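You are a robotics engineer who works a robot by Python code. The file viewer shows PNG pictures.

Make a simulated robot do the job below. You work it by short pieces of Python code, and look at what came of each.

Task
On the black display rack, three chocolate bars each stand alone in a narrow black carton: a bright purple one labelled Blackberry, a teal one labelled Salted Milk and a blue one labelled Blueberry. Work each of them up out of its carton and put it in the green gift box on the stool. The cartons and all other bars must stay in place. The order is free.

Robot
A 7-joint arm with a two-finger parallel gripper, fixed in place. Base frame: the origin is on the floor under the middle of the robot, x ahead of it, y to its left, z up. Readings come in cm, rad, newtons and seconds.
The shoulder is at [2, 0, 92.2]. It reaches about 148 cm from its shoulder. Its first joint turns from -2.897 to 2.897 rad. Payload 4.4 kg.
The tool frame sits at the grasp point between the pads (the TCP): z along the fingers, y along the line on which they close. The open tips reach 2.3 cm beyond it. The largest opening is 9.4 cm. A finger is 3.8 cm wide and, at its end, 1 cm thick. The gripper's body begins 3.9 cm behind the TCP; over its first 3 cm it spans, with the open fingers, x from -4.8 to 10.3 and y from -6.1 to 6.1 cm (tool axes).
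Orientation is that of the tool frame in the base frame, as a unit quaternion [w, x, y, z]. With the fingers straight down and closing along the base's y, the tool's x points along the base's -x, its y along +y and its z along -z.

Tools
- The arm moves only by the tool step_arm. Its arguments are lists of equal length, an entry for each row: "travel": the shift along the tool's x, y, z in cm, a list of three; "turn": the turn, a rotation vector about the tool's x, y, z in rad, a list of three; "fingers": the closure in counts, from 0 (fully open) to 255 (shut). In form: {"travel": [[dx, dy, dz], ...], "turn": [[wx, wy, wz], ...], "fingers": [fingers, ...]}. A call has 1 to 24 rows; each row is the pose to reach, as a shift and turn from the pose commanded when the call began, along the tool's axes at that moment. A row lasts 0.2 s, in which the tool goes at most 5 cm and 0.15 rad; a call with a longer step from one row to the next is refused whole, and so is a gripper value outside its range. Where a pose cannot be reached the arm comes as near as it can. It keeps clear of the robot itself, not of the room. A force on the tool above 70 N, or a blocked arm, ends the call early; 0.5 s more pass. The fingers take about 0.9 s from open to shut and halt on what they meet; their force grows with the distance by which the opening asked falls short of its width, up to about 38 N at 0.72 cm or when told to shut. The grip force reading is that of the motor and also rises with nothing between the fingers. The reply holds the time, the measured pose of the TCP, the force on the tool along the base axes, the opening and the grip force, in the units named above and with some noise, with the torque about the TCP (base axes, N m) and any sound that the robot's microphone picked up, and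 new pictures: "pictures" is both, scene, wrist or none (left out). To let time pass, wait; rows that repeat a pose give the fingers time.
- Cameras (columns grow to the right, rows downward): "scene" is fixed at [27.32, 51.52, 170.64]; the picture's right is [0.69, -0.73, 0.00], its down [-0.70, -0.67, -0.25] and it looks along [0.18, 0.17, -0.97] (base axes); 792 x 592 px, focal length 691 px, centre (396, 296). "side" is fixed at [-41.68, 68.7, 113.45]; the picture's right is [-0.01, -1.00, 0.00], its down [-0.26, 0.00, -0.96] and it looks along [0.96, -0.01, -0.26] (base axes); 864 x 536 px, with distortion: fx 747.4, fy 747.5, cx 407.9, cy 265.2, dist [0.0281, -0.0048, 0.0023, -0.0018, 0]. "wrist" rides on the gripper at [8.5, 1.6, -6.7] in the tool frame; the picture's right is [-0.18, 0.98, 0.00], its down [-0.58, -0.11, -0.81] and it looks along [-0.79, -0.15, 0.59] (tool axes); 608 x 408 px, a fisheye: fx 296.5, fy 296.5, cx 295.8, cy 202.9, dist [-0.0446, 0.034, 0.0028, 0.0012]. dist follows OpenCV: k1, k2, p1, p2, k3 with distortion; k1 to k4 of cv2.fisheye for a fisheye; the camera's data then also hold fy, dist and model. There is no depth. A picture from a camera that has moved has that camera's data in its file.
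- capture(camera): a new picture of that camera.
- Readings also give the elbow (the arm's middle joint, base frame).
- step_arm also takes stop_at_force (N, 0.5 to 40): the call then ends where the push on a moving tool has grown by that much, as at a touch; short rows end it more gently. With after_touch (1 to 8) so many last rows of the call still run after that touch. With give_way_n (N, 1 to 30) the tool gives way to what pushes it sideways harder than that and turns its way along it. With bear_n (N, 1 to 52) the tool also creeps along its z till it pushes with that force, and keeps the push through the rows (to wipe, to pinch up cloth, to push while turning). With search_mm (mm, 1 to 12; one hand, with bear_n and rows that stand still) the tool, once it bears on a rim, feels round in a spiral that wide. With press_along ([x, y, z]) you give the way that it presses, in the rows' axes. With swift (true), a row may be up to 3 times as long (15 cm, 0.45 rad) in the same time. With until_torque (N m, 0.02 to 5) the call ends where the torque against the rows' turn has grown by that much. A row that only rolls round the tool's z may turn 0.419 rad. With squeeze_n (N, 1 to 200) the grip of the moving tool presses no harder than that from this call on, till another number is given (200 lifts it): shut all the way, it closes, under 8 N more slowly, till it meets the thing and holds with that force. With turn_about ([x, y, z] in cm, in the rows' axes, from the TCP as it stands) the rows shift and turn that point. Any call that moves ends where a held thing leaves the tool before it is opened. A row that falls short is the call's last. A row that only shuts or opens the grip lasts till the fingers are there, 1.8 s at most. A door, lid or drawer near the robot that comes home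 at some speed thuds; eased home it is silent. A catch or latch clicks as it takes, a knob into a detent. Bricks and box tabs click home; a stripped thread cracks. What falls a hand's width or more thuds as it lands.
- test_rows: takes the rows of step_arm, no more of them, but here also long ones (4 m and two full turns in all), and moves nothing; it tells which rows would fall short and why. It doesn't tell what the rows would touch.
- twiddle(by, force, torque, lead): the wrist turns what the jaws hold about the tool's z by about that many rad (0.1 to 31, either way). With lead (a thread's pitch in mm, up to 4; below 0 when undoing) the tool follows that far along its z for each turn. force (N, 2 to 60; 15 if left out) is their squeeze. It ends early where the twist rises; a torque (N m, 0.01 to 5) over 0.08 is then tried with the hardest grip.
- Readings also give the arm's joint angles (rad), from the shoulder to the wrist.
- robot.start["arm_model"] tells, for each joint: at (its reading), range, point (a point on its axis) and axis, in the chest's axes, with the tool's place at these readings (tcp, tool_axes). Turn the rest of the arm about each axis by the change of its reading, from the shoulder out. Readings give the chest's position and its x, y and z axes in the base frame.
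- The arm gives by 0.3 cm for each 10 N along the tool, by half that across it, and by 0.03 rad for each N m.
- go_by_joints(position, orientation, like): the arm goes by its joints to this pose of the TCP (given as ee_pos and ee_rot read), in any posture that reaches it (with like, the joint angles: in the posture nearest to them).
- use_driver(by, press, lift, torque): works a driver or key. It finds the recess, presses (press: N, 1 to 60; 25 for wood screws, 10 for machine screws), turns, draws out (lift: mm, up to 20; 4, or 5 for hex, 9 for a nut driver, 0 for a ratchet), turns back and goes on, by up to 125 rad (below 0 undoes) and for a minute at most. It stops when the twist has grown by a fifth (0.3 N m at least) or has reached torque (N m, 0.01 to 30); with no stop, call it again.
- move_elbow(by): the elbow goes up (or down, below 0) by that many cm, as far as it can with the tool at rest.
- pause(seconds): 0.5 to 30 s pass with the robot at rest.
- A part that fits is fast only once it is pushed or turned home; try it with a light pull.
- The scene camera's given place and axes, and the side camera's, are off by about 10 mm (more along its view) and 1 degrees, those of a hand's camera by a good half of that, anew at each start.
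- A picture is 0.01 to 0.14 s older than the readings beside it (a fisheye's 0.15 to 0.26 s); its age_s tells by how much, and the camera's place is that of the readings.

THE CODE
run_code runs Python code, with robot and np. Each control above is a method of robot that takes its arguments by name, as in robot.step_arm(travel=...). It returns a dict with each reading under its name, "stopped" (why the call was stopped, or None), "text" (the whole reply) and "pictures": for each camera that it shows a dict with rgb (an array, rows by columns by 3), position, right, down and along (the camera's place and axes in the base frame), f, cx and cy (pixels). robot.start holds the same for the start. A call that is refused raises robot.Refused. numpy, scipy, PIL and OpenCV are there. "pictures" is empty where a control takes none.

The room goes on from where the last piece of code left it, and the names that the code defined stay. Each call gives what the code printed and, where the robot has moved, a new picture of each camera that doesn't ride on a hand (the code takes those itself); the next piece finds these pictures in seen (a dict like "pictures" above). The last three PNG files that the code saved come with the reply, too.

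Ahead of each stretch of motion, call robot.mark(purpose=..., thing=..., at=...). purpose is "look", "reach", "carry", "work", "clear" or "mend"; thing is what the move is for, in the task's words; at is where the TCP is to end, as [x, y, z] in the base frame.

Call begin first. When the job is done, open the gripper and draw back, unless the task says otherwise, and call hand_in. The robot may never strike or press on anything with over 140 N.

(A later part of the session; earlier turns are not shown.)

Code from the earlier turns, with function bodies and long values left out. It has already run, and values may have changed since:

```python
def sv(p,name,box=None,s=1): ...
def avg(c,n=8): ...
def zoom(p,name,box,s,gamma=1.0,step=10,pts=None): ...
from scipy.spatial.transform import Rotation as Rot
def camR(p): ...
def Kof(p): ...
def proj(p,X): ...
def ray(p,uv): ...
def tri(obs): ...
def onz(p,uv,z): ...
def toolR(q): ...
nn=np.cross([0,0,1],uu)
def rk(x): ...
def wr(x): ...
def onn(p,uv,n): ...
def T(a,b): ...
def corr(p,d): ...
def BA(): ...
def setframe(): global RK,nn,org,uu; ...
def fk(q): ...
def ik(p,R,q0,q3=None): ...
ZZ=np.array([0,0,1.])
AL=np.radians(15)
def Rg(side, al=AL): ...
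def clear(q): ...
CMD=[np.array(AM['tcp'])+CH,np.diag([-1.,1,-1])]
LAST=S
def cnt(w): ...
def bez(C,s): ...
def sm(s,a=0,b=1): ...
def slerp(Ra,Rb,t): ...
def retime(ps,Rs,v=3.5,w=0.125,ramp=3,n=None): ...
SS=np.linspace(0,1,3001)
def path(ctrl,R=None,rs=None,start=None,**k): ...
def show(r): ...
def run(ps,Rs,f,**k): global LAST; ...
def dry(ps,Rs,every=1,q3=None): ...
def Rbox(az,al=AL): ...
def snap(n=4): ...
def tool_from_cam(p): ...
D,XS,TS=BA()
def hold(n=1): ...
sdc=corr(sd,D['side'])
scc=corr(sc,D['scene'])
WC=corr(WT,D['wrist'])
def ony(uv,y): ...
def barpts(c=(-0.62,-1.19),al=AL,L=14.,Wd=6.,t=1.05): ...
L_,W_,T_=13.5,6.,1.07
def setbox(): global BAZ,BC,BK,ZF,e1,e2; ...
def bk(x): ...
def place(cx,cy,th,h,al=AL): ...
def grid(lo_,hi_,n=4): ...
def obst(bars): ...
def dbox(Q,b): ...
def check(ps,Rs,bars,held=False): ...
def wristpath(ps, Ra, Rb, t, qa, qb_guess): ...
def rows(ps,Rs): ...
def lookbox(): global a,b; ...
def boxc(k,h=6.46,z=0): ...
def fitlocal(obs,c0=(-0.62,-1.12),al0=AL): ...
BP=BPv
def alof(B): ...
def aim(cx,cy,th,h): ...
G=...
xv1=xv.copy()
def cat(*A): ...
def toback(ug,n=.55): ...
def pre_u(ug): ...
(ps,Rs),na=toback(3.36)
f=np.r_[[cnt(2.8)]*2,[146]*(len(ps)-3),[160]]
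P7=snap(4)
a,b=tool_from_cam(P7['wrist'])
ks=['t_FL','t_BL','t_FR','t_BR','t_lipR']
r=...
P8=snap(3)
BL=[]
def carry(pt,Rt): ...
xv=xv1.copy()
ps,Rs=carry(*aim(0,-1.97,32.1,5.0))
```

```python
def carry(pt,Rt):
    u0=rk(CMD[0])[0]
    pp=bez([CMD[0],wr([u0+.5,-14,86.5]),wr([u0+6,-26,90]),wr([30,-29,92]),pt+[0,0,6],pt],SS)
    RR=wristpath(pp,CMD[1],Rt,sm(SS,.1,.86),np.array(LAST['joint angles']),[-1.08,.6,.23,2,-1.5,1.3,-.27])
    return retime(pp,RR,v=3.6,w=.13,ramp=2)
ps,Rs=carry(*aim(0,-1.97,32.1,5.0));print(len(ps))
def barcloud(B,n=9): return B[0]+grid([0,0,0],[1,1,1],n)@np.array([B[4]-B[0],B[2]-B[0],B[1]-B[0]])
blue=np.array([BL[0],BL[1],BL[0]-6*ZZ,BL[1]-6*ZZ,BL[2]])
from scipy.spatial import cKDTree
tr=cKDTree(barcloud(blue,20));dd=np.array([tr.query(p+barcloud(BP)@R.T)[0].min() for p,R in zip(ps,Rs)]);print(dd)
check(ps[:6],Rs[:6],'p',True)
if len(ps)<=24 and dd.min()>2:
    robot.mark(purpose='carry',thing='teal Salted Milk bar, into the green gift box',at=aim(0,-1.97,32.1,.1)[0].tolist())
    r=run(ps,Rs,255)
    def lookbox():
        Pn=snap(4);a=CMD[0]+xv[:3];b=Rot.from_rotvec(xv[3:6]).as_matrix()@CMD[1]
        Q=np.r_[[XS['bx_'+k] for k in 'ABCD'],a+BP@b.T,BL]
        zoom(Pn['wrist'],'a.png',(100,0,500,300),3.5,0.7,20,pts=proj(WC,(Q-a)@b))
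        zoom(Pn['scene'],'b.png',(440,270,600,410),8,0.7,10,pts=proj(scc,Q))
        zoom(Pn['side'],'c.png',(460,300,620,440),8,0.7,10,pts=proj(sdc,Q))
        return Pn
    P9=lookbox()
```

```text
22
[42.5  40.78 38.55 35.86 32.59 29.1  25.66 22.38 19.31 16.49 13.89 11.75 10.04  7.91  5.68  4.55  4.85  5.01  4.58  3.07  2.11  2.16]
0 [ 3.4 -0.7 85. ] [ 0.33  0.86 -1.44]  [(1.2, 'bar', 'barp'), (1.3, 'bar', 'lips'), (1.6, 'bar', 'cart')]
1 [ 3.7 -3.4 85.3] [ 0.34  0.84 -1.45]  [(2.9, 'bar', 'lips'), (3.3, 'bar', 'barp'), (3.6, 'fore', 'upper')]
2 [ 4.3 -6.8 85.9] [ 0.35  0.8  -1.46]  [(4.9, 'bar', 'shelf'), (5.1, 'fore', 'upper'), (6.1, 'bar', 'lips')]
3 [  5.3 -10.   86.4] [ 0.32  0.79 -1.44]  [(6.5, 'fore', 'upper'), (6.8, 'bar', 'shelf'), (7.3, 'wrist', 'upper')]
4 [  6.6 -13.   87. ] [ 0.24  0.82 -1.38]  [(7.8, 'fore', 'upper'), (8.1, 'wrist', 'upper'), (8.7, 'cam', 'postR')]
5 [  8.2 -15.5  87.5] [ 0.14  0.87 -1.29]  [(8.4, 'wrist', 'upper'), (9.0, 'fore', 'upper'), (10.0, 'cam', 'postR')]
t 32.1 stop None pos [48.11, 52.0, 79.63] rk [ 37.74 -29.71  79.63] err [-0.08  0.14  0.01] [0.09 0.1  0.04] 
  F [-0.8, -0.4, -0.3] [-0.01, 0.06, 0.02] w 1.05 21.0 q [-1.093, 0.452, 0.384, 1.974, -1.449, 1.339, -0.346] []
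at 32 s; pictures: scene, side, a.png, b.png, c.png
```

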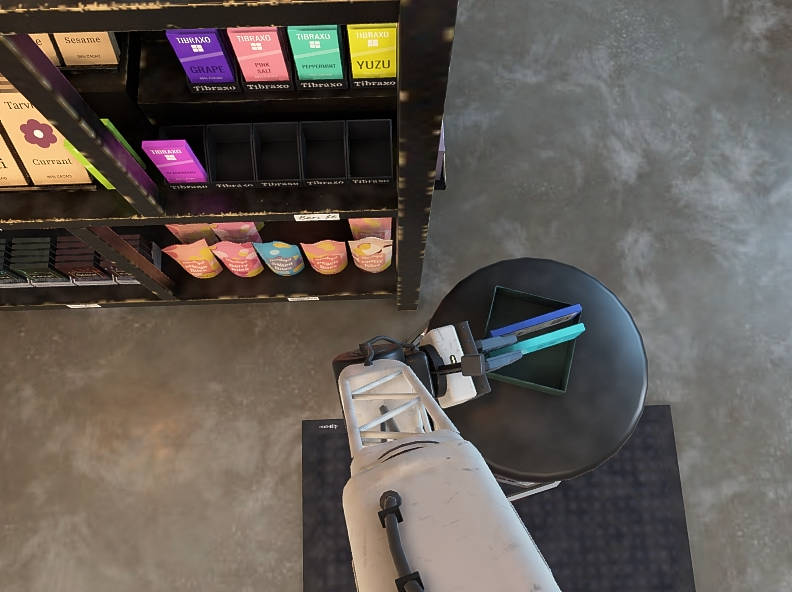

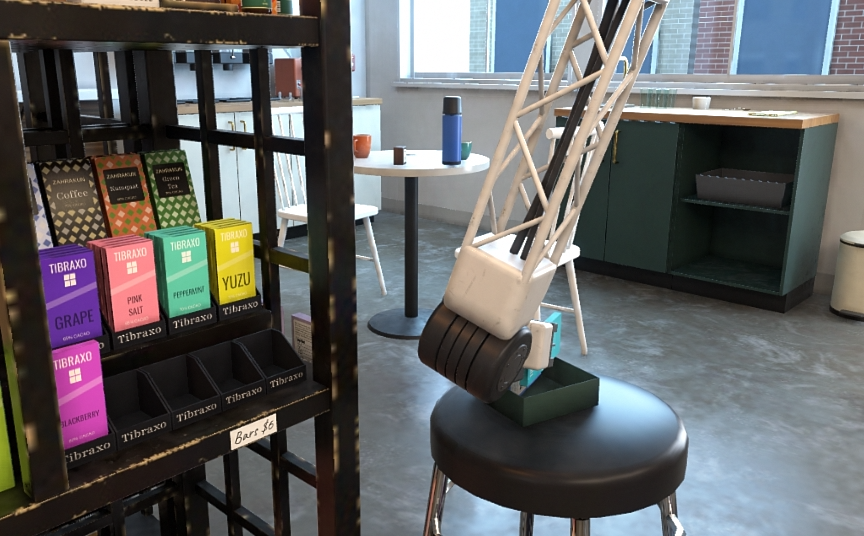

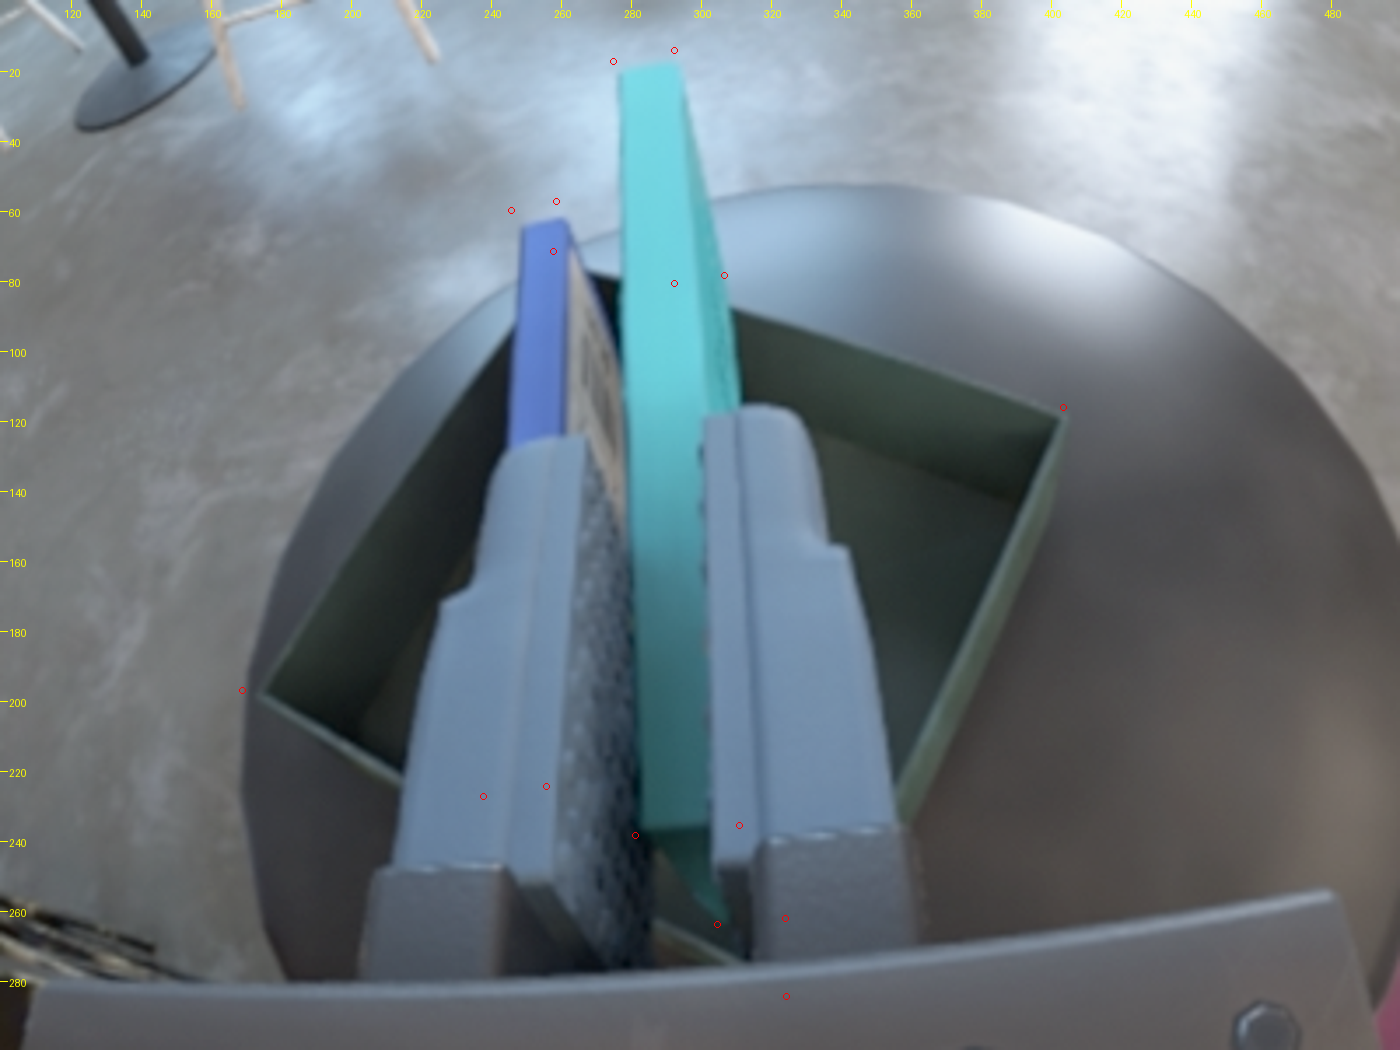

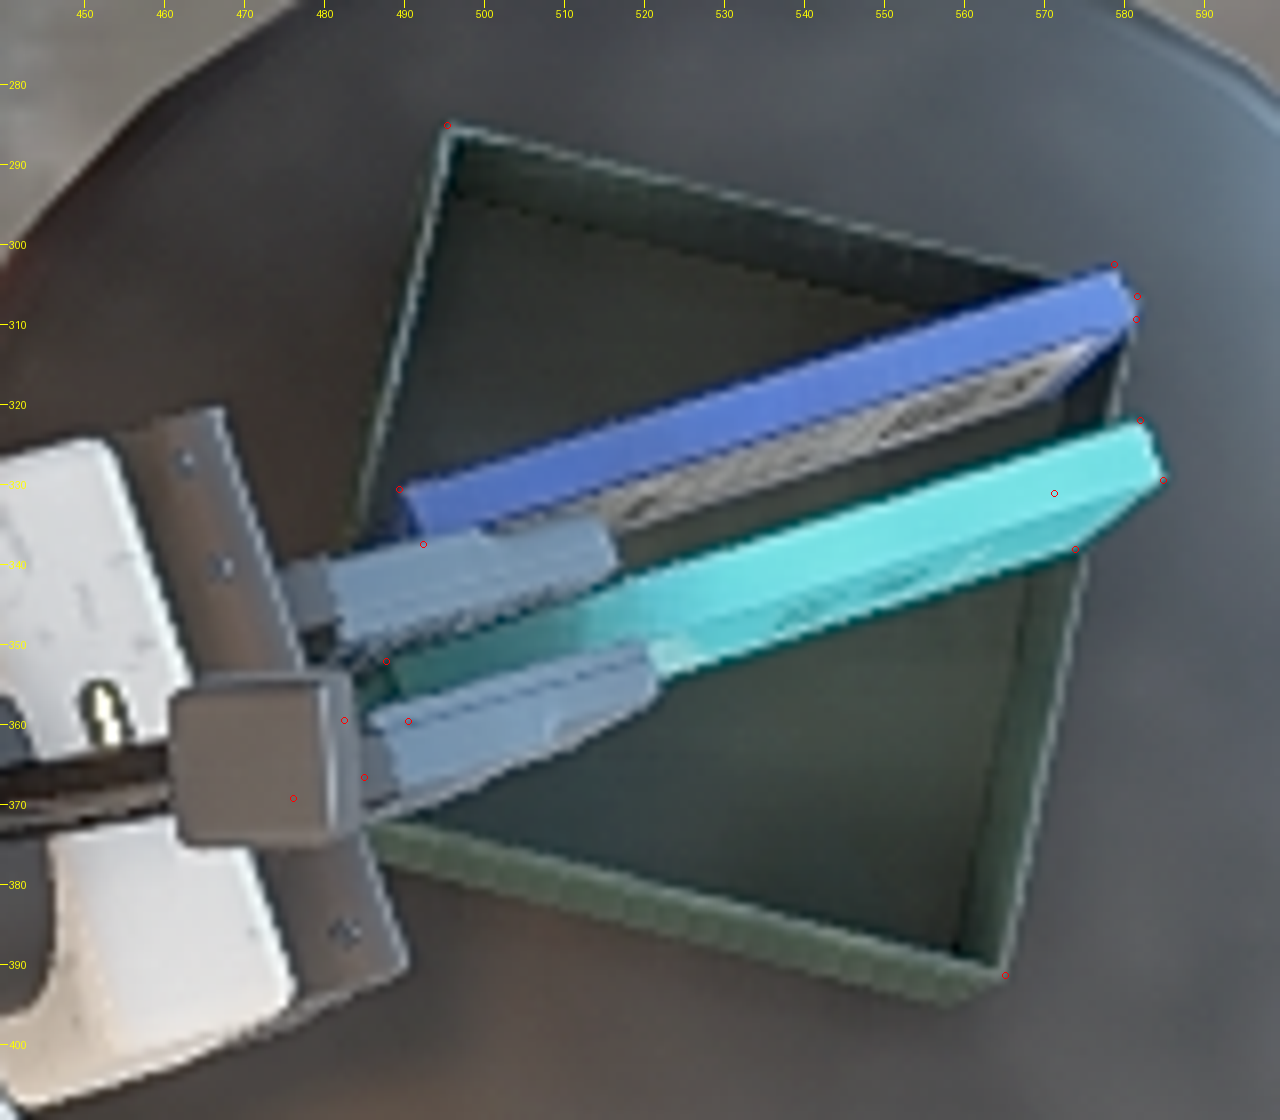

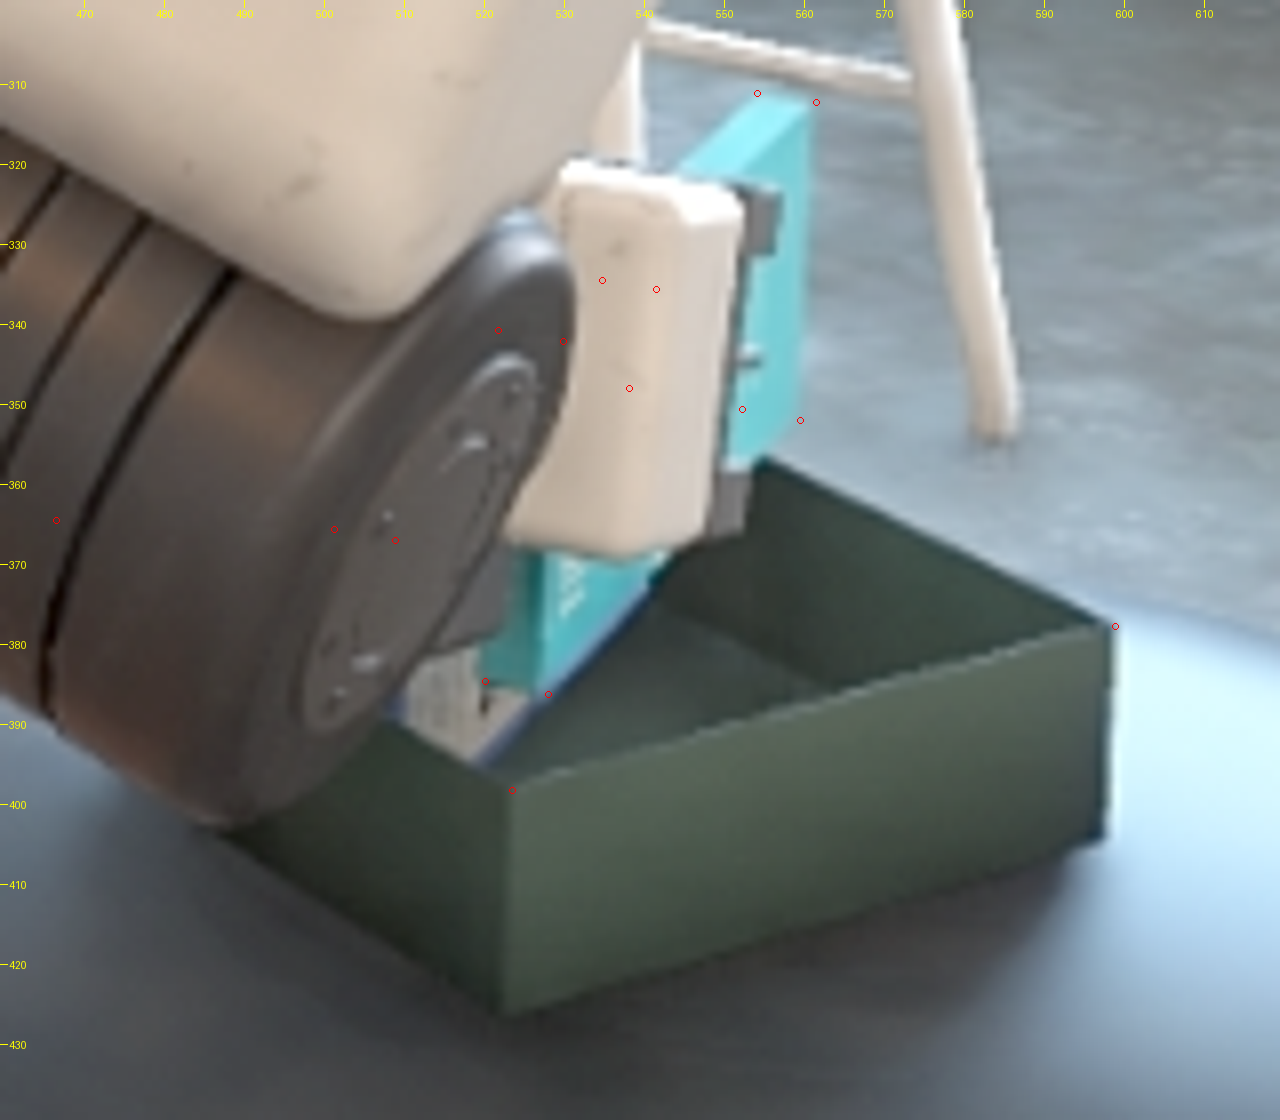

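```python
pv,Rv,BPv,xv2=fitlocal([('scene',('b2',-1),(462.8,326.7)),('scene',('b1',-1),(467.5,340.2)),('scene',('b2',1),(482.8,385.8)),
('scene',4,(582.2,322)),('scene',5,(585,329.3)),('scene',7,(574,338)),
('side',4,(553.7,311.2)),('side',5,(561.2,312.3)),('side',7,(559.3,351.8)),('side',2,(519.3,384.2)),('side',3,(527,385.7)),
('wrist','A',(172.5,198.7)),('wrist','C',(404.5,118.3)),('wrist',4,(276,19.5)),('wrist',5,(293.7,16.5)),('wrist',0,(282.3,237)),('wrist',BL[2],(248.3,64)),('wrist',BL[3],(261.5,61.5))])
print(bk(pv+Rv@BPv.mean(0)))
```

```text
scene ('b2', -1) [-0.2  0.2]; scene ('b1', -1) [-0.5 -0.2]; scene ('b2', 1) [0.1 0. ]; scene 4 [ 0.1 -0.3]; scene 5 [ 0.2 -0.2]; scene 7 [ 0.  -0.4]; side 4 [ 0.3 -0.3]; side 5 [ 0.2 -0.2]; side 7 [-0.3 -0. ]; side 2 [-0.  -0.2]; side 3 [ 0.2 -0. ]; wrist A [-0.4  0.5]; wrist C [ 0.3 -0. ]; wrist 4 [-0.  1.]; wrist 5 [-0.6  0.9]; wrist 0 [-0.2  0.5]; wrist [62.64 47.99 74.55] [-0.7 -1.1]; wrist [62.11 47.07 74.55] [-1.1 -1.3]; 
fit [-0.01 -0.18  0.26] [ 0.39 -0.55 -0.18] [-0.12  0.07] -0.6531433583996015 -0.035398619276371
[[-5.99 -4.97  7.3 ]
 [-5.43 -5.88  7.29]
 [-6.03 -4.95  1.3 ]
 [-5.46 -5.86  1.29]
 [ 5.45  2.13  7.26]
 [ 6.01  1.22  7.26]
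 [ 5.41  2.15  1.26]
 [ 5.98  1.25  1.26]]
[-0.01 -1.86  4.28]
at 32 s; pictures: none, as the robot has not moved
```

```python
dz=np.array([.45,.95,1.45,1.95,2.45,2.95,3.45,3.85,4.2,4.45,4.65,4.78,4.88,4.98])
ps=CMD[0]-np.outer(dz,ZZ)-.16*e2;Rs=np.repeat(CMD[1][None],len(ps),0)
r=run(ps,Rs,255,stop_at_force=2.5)
if r['stopped']:CMD[0]=ps[-1].copy();CMD[0][2]=r['ee_pos'][2];CMD[1]=Rs[-1].copy()
xv=xv2.copy();BP=BPv
P10=lookbox()
```

```text
t 35.2 stop stopped in row 13: the force on the tool changed by as much as was asked; the commanded pose now lies on the row's line, as far along as the tool got pos [48.09, 51.78, 75.1] rk [ 37.89 -29.88  75.1 ] err [0. 0. 0.] [0. 0. 0.] 
  F [-0.5, -1.3, 1.3] [0.0, 0.0, 0.0] w 1.05 20.9 q [-1.093, 0.504, 0.415, 1.948, -1.466, 1.328, -0.29] []
time_s: 35.2
ee_pos: [48.09, 51.78, 75.1]
ee_rot: [0.155, 0.769, -0.197, 0.589]
force: [-0.5, -1.3, 1.3]
wrist_torque: [0.0, 0.0, 0.0]
grip_width: 1.05
finger_force: 20.9
joint angles: [-1.093, 0.504, 0.415, 1.948, -1.466, 1.328, -0.29]
elbow: [23.08, 41.11, 138.24]
joints allow a turn about the tool's z of: [3.491, -2.618]
chest position: [-0.0, 0.05, 92.29]
chest axes: [[1.0, 0.0, 0.0], [0.0, 1.0, 0.0], [0.0, 0.0, 1.0]]
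stopped in row 13: the force on the tool changed by as much as was asked; the commanded pose now lies on the row's line, as far along as the tool got
at 35 s; pictures: scene, side, a.png, b.png, c.png
```

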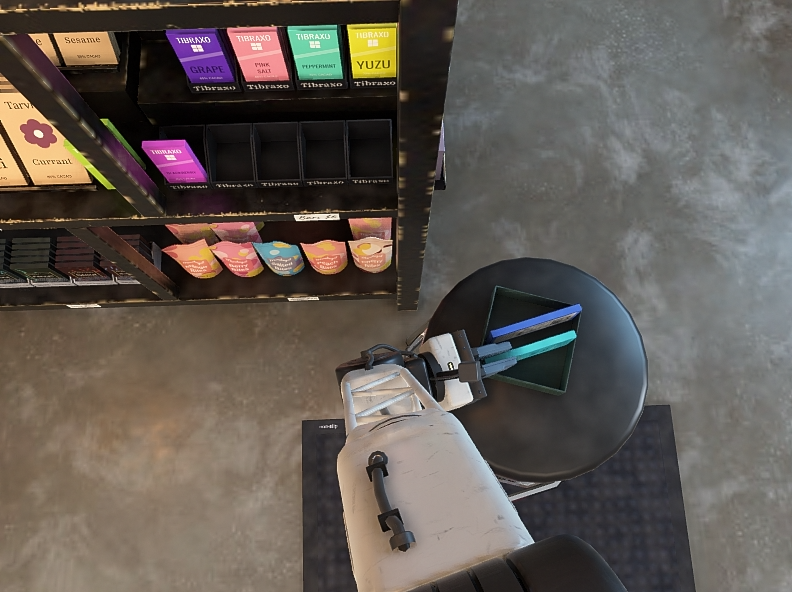

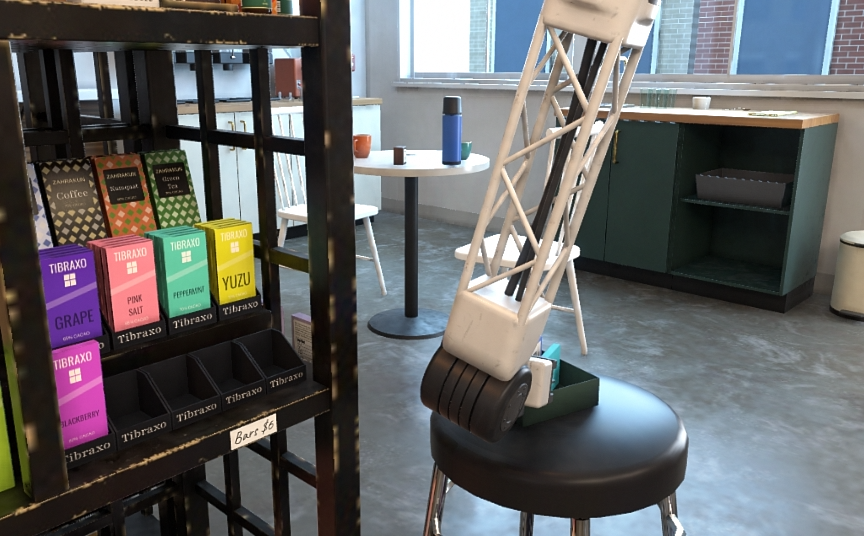

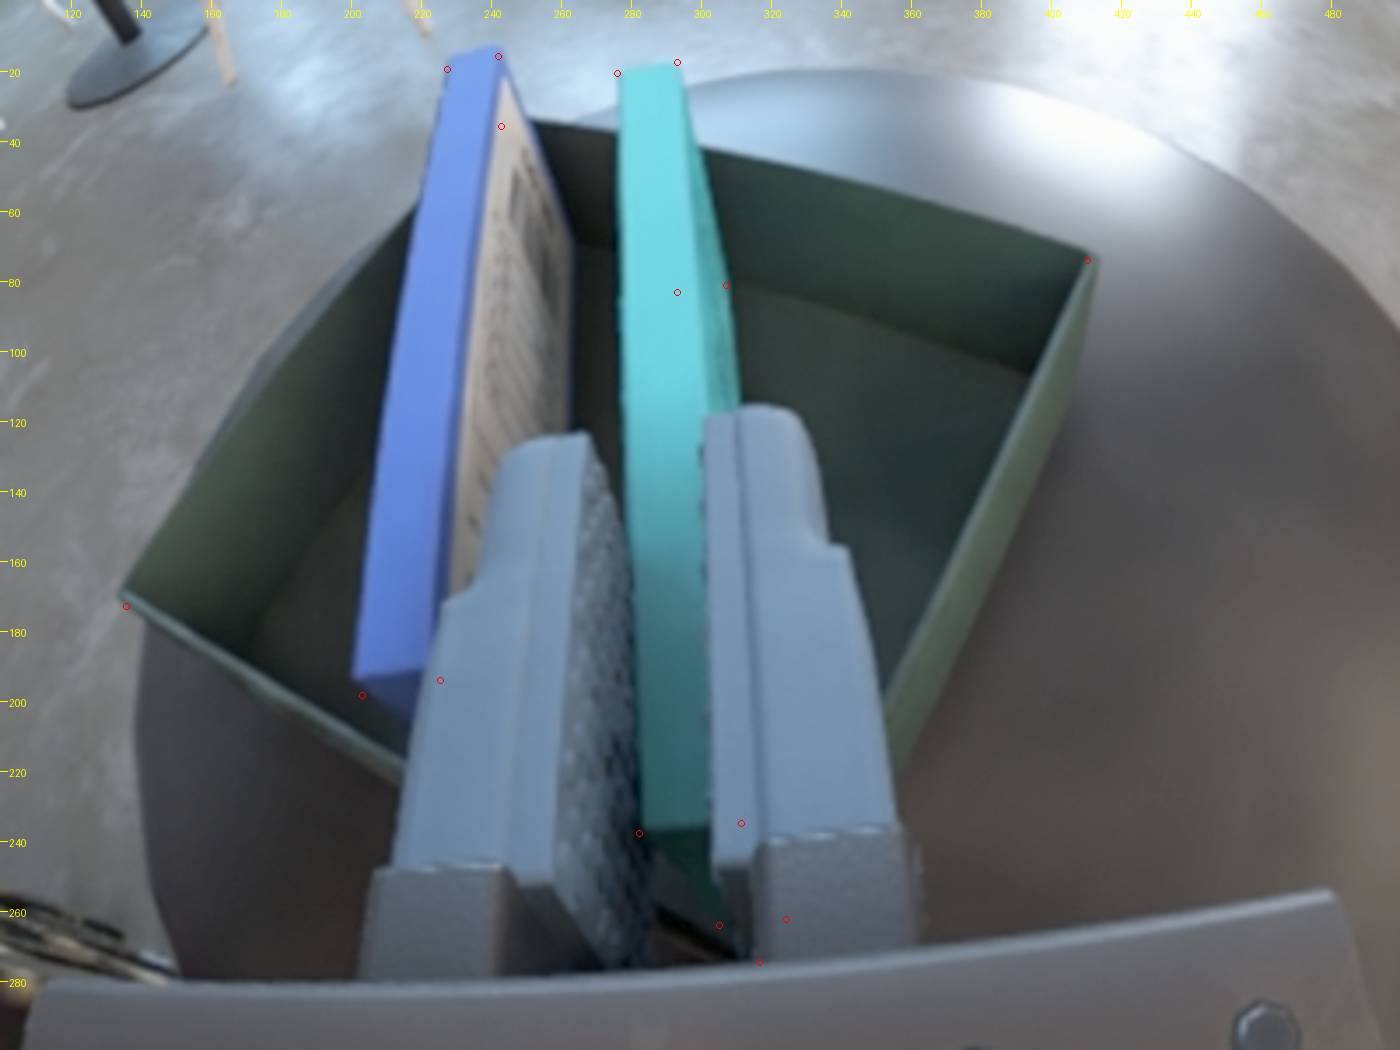

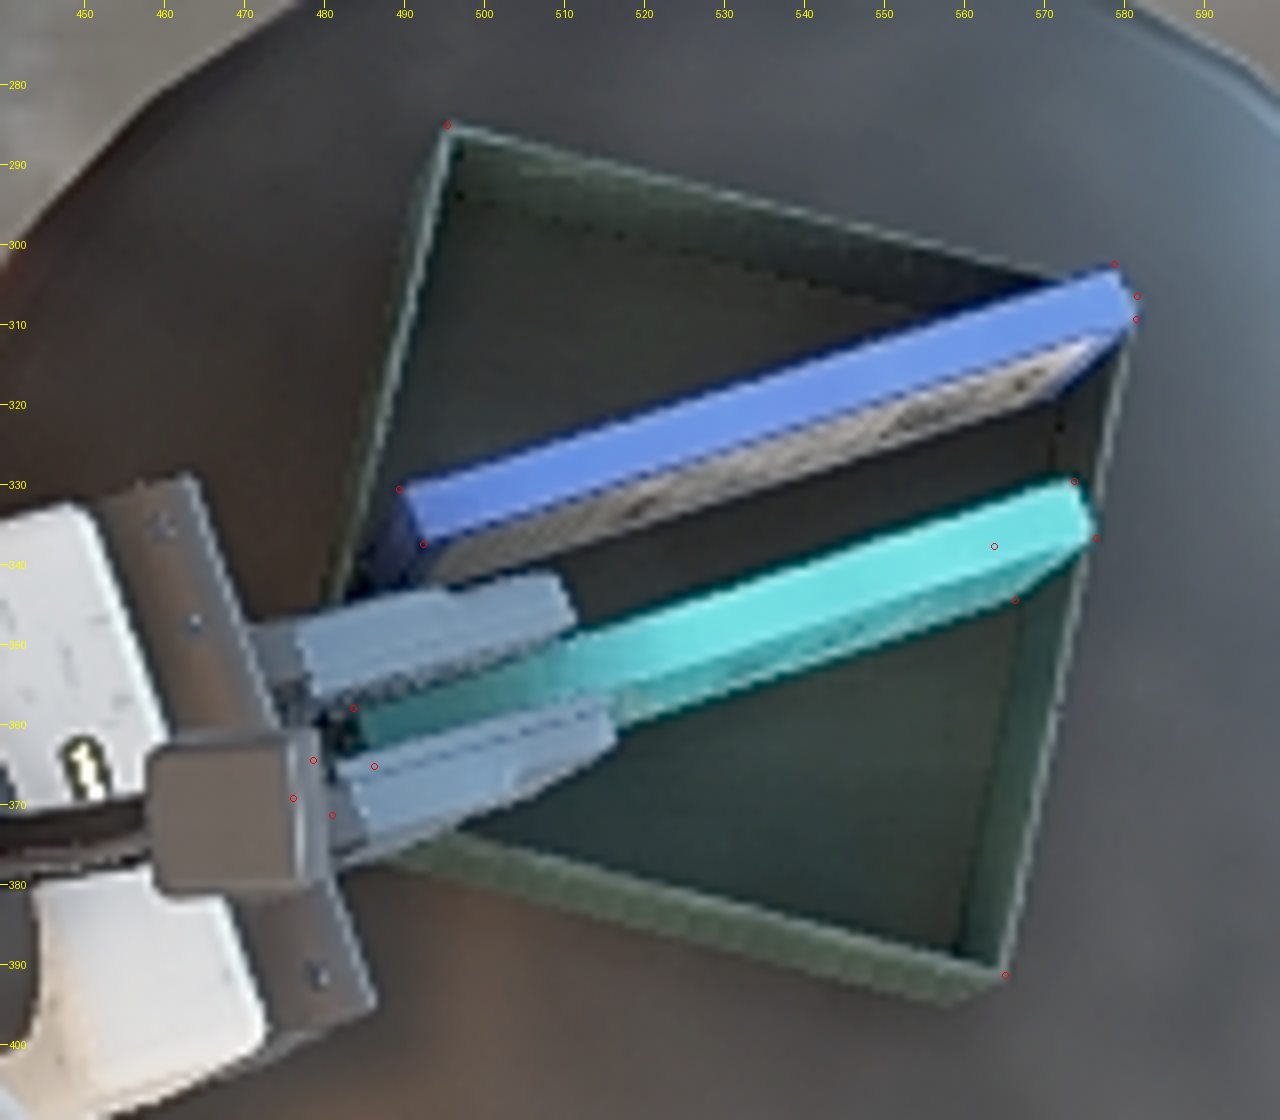

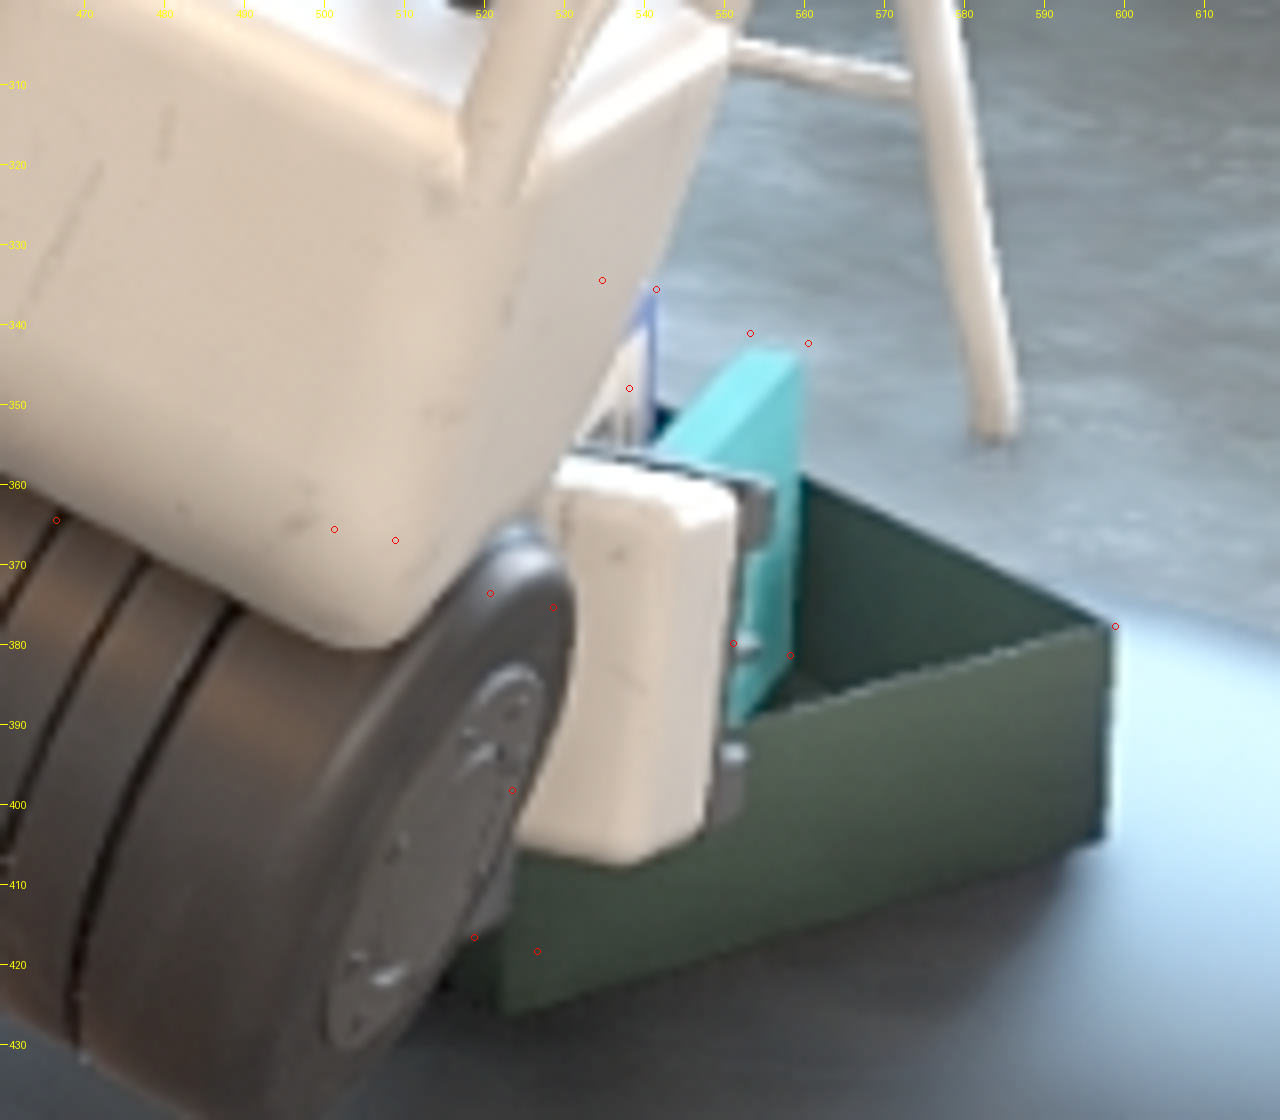

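```python
CMD[0][2]=74.9
robot.mark(purpose='clear',thing='teal Salted Milk bar',at=(CMD[0]+[0,0,4]).tolist())
r=run(*hold(1),cnt(2.0))
def toback(ug,n=.55):
    pre=wr([ug+3.5,n,83.6]);up=CMD[0]+[0,0,2.6]
    A0=(CMD[0]+np.outer([.9,2.6],ZZ),np.repeat(CMD[1][None],2,0))
    pp=bez([up,up+[0,0,4],up+[0,0,9],wr([24,-28,88]),wr([ug+7,-24,86]),wr([ug+3.5,-12,84]),pre],SS)
    RR=wristpath(pp,CMD[1],Rg(1),sm(SS,.1,.85),np.array(LAST['joint angles']),[-1.11,.7,.23,1.26,.32,.89,-1.44])
    A=retime(pp,RR,v=4.6,w=.14,ramp=2,n=19)
    B=path([wr([ug,n,81.5])],start=[pre,Rg(1)],v=1.8,ramp=1,n=3)
    return cat(A0,A,B)
ps,Rs=toback(-3.45);print(len(ps),np.linalg.norm(np.diff(ps,axis=0),axis=1).max(),np.linalg.norm(np.diff(np.array(rows(ps,Rs)['turn']),axis=0),axis=1).max())
check(ps,Rs,'p')
P11=lookbox()
```

```text
t 35.7 stop None pos [48.08, 51.75, 75.02] rk [ 37.9  -29.91  75.02] err [ 0.03 -0.03  0.12] [0.03 0.35 0.4 ] 
  F [0.2, 0.3, -0.4] [-0.03, 0.02, -0.02] w 1.95 0.0 q [-1.093, 0.503, 0.415, 1.95, -1.466, 1.326, -0.29] []
24 4.5106502809250095 0.13459992552867217
0 [ 37.9 -29.9  75.8] [-1.46  1.33 -0.29]  [(1.2, 'fing', 'box'), (3.1, 'body', 'box'), (4.4, 'motor', 'stool')]
1 [ 37.9 -29.9  77.5] [-1.46  1.34 -0.32]  [(2.9, 'fing', 'box'), (4.4, 'body', 'box'), (5.3, 'motor', 'box')]
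2 [ 37.8 -29.9  79.3] [-1.45  1.34 -0.34]  [(4.7, 'fing', 'box'), (6.0, 'body', 'box'), (6.3, 'motor', 'box')]
3 [ 36.4 -29.7  82.1] [-1.36  1.34 -0.42]  [(7.4, 'fing', 'box'), (9.2, 'body', 'box'), (9.5, 'motor', 'box')]
4 [ 34.2 -29.3  83.5] [-1.2   1.32 -0.52]  [(8.8, 'fing', 'box'), (11.9, 'body', 'box'), (12.5, 'fing', 'stool')]
5 [ 32.  -28.8  84.4] [-1.05  1.3  -0.6 ]  [(10.0, 'fing', 'box'), (13.2, 'fing', 'stool'), (14.5, 'body', 'box')]
6 [ 29.7 -28.3  85. ] [-0.9   1.27 -0.68]  [(11.5, 'fing', 'box'), (13.6, 'fing', 'stool'), (16.5, 'body', 'stool')]
7 [ 27.3 -27.7  85.5] [-0.76  1.24 -0.75]  [(13.4, 'fing', 'box'), (13.9, 'fing', 'stool'), (15.9, 'body', 'postR')]
8 [ 24.8 -26.9  85.7] [-0.63  1.2  -0.82]  [(14.4, 'fing', 'stool'), (15.1, 'body', 'postR'), (15.5, 'wrist', 'postR')]
9 [ 22.3 -26.1  85.9] [-0.51  1.15 -0.88]  [(14.6, 'body', 'postR'), (15.0, 'wrist', 'postR'), (15.6, 'fing', 'stool')]
10 [ 19.7 -25.1  86. ] [-0.38  1.1  -0.95]  [(14.2, 'body', 'postR'), (14.6, 'wrist', 'postR'), (14.8, 'wrist', 'upper')]
11 [ 17.1 -24.   86. ] [-0.26  1.04 -1.02]  [(13.6, 'wrist', 'upper'), (14.1, 'body', 'postR'), (14.2, 'wrist', 'postR')]
12 [ 14.4 -22.7  85.9] [-0.14  0.97 -1.09]  [(12.8, 'wrist', 'upper'), (13.9, 'wrist', 'postR'), (14.2, 'body', 'postR')]
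13 [ 11.7 -21.1  85.8] [-0.01  0.91 -1.17]  [(12.3, 'wrist', 'upper'), (13.6, 'wrist', 'postR'), (14.0, 'fore', 'upper')]
14 [  8.9 -19.2  85.5] [ 0.11  0.84 -1.26]  [(12.1, 'wrist', 'upper'), (13.0, 'fore', 'upper'), (13.1, 'cam', 'postR')]
15 [  6.1 -16.6  85.2] [ 0.24  0.79 -1.35]  [(11.7, 'fore', 'upper'), (11.8, 'wrist', 'upper'), (12.0, 'cam', 'postR')]
16 [  3.5 -13.2  84.7] [ 0.33  0.77 -1.42]  [(9.9, 'fore', 'upper'), (10.3, 'wrist', 'upper'), (11.0, 'cam', 'postR')]
17 [ 1.5 -9.2 84.3] [ 0.34  0.79 -1.42]  [(6.6, 'fing', 'barp'), (7.8, 'fore', 'upper'), (8.2, 'body', 'barp')]
18 [ 0.4 -4.8 83.9] [ 0.33  0.84 -1.41]  [(2.5, 'fing', 'barp'), (5.7, 'fore', 'upper'), (6.2, 'body', 'barp')]
19 [ 0.1 -1.3 83.7] [ 0.32  0.88 -1.4 ]  [(1.7, 'fing', 'barp'), (4.1, 'fore', 'upper'), (5.9, 'body', 'barp')]
20 [ 0.   0.5 83.6] [ 0.31  0.9  -1.4 ]  [(1.8, 'fing', 'barp'), (3.4, 'fore', 'upper'), (5.9, 'body', 'barp')]
21 [-1.   0.5 83. ] [ 0.31  0.9  -1.39]  [(0.9, 'fing', 'barp'), (3.8, 'fore', 'upper'), (5.0, 'body', 'barp')]
22 [-2.5  0.5 82.1] [ 0.31  0.9  -1.38]  [(0.6, 'fing', 'barp'), (3.9, 'body', 'barp'), (4.4, 'fing', 'cart')]
23 [-3.4  0.5 81.5] [ 0.31  0.89 -1.37]  [(0.6, 'fing', 'barp'), (3.0, 'body', 'barp'), (3.8, 'fing', 'cart')]
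at 36 s; pictures: scene, side, a.png, b.png, c.png
```

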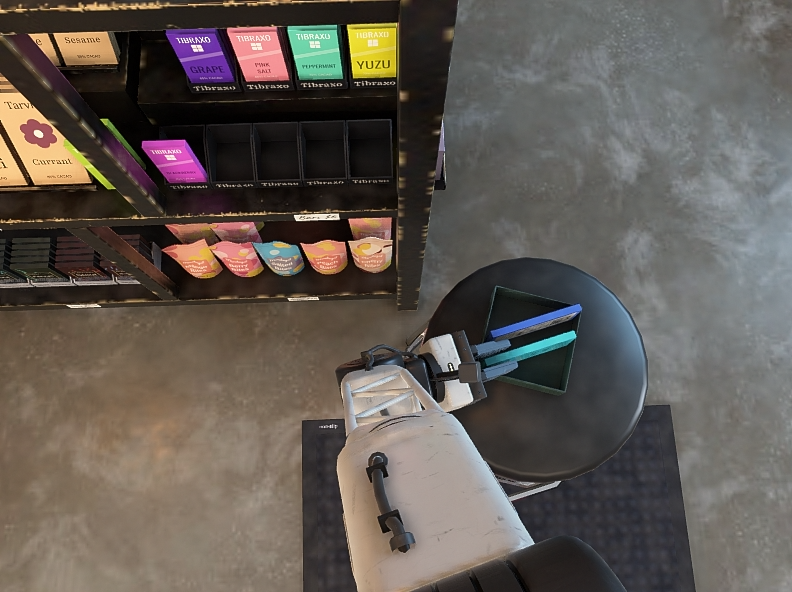

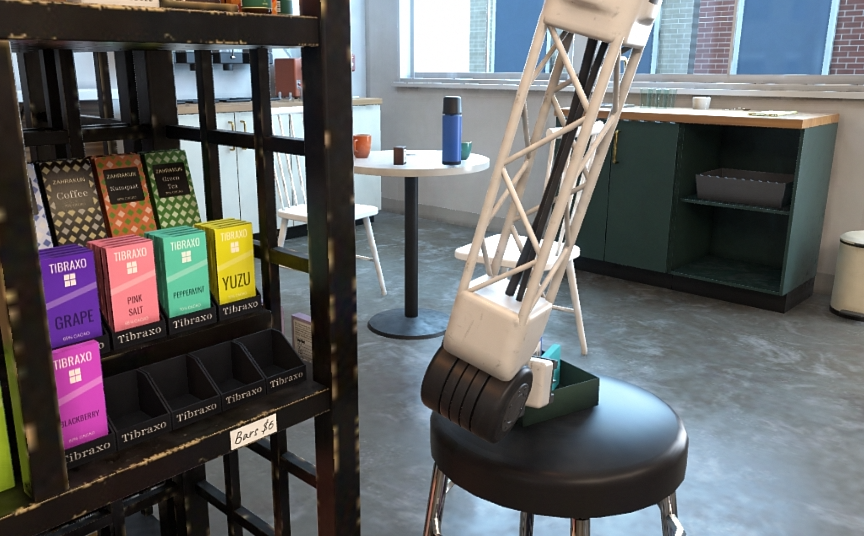

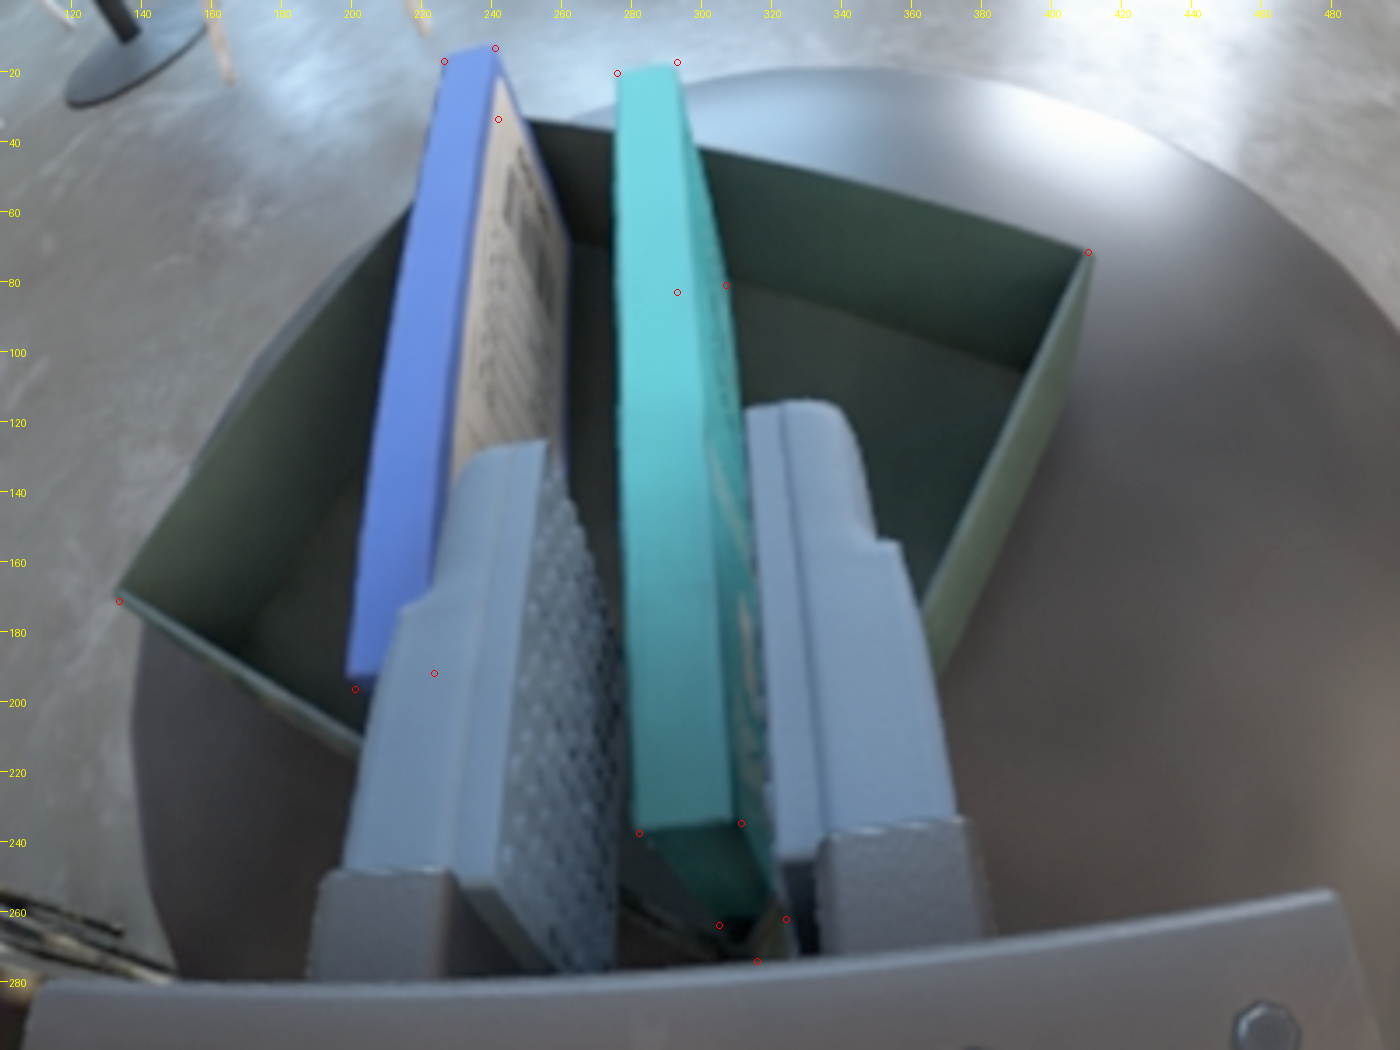

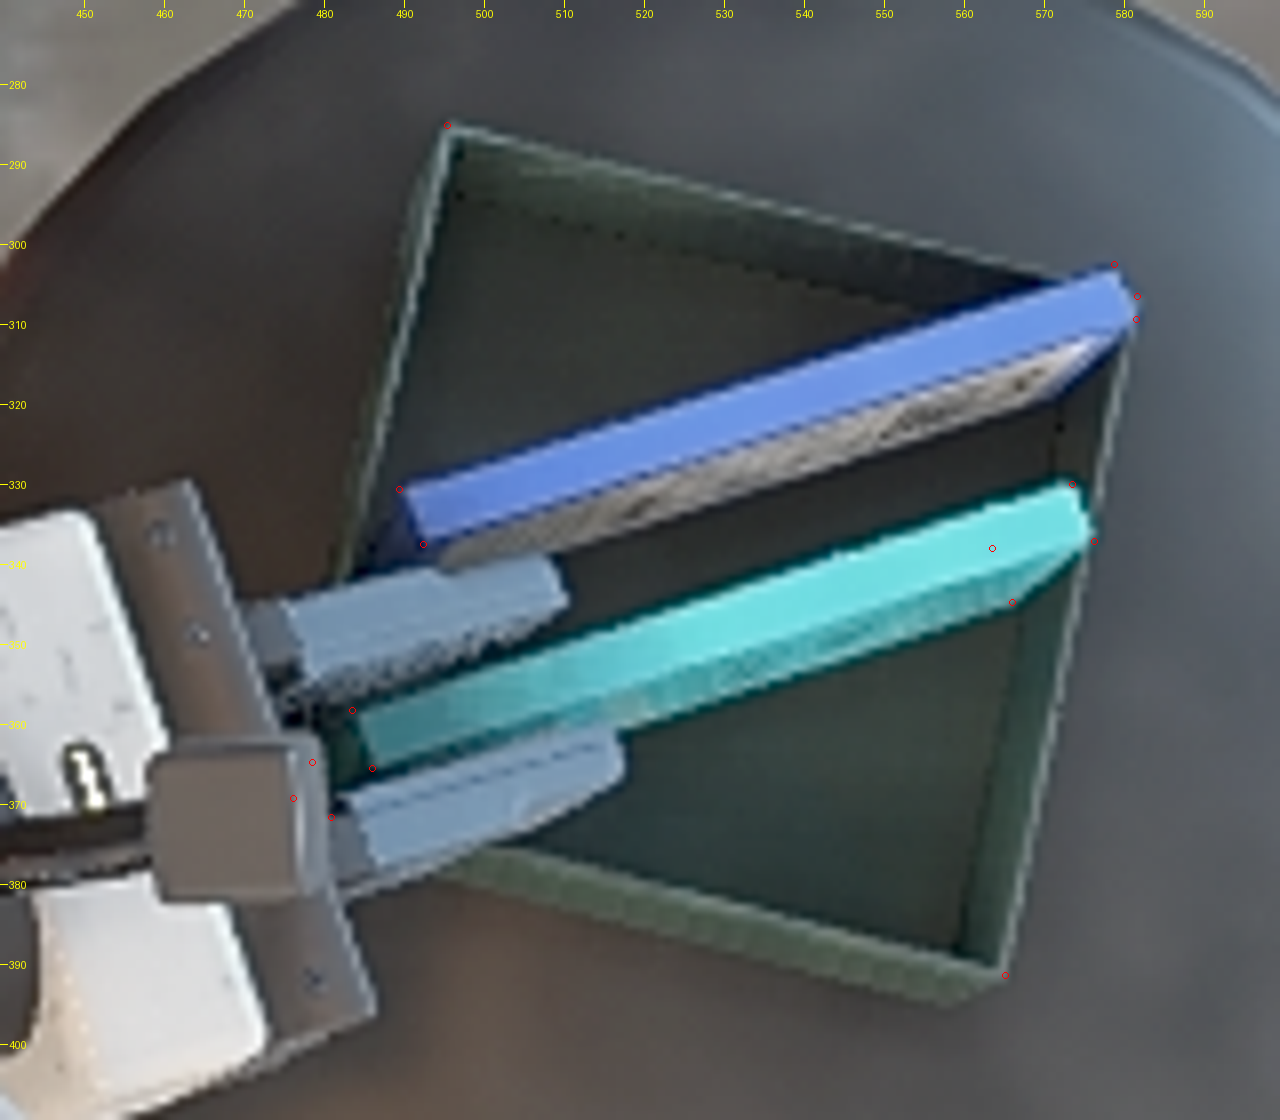

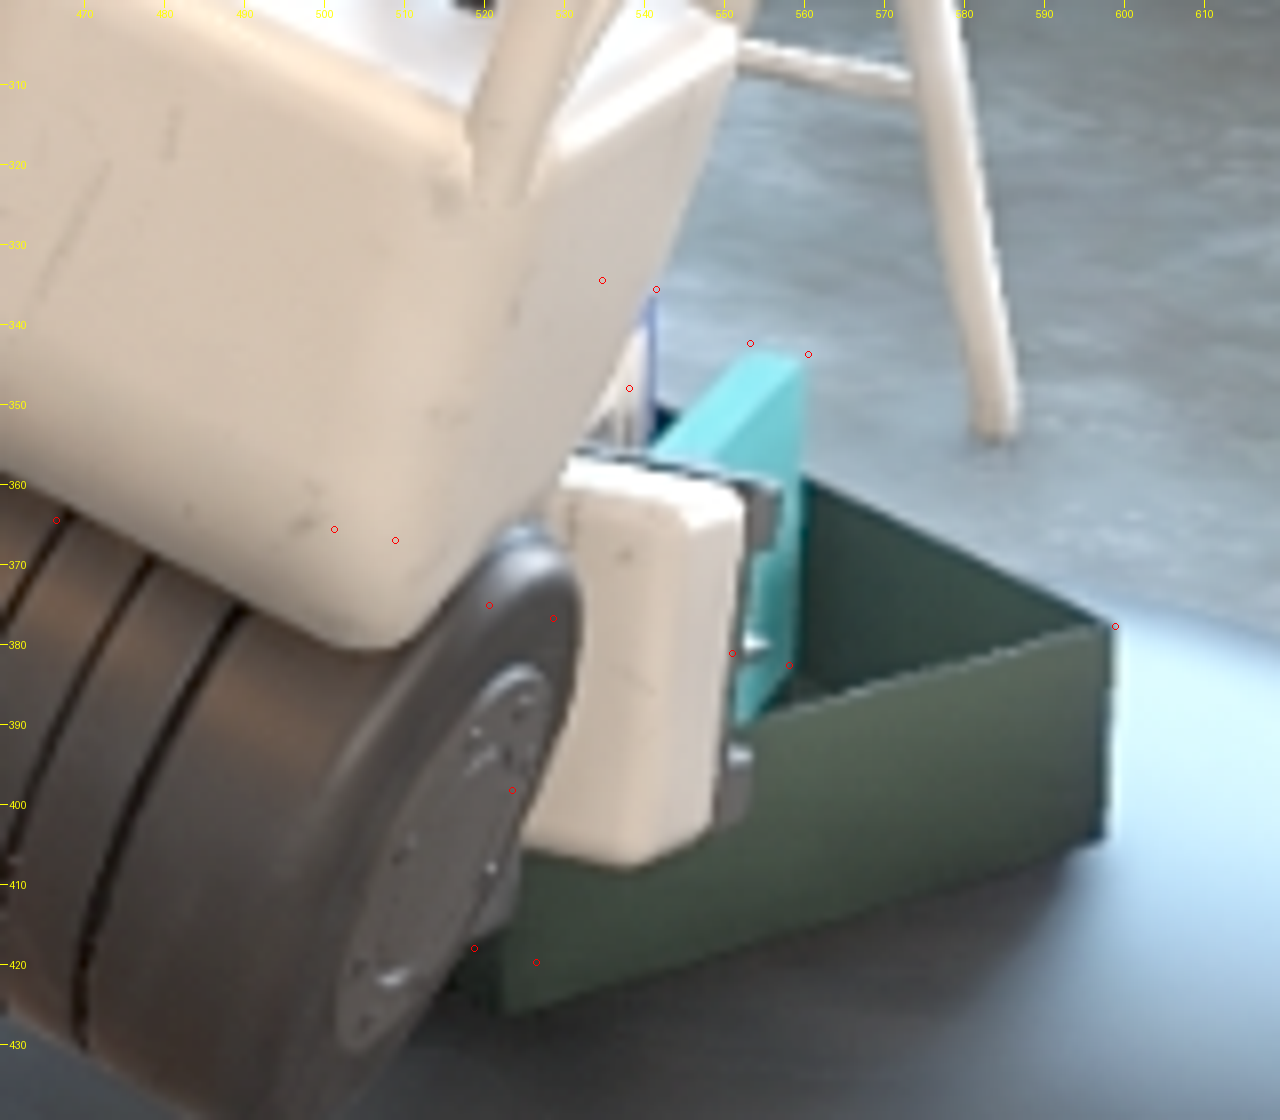

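```python
robot.mark(purpose='reach',thing='bright purple Blackberry bar',at=ps[-1].tolist())
f=np.r_[[cnt(2.0)]*4,[146]*(len(ps)-5),[160]]
r=run(ps,Rs,f)
P12=snap(5);a,b=tool_from_cam(P12['wrist']);print(rk(a),clear(np.array(r['joint angles'])))
zoom(P12['wrist'],'a.png',(150,0,450,300),3.5,0.7,20,pts=proj(WC,barpts((-1.0,-1.0),AL,L_,W_,T_)))
zoom(P12['scene'],'b.png',(460,270,600,410),8,0.7,10)
zoom(P12['side'],'c.png',(450,320,610,440),8,0.7,10)
```

```text
t 41.1 stop None pos [40.56, 102.47, 81.7] rk [-3.37  0.53 81.7 ] err [ 0.04 -0.08  0.2 ] [0.01 0.29 0.23] 
  F [0.8, 0.5, -0.3] [0.01, -0.06, 0.03] w 3.54 0.1 q [-1.171, 0.792, 0.159, 1.25, 0.326, 0.869, -1.388] []
[-3.58  0.54 81.66] {'w': array([ 1.31,  0.62, 98.8 ]), 'slope': np.float64(36.1), 'shelf': (np.float64(9.7), np.float64(16.0)), 'pl': np.float64(12.7), 'pr': np.float64(19.9), 'elbow': array([ 23.18,  50.12, 131.61])}
at 41 s; pictures: scene, side, a.png, b.png, c.png
```

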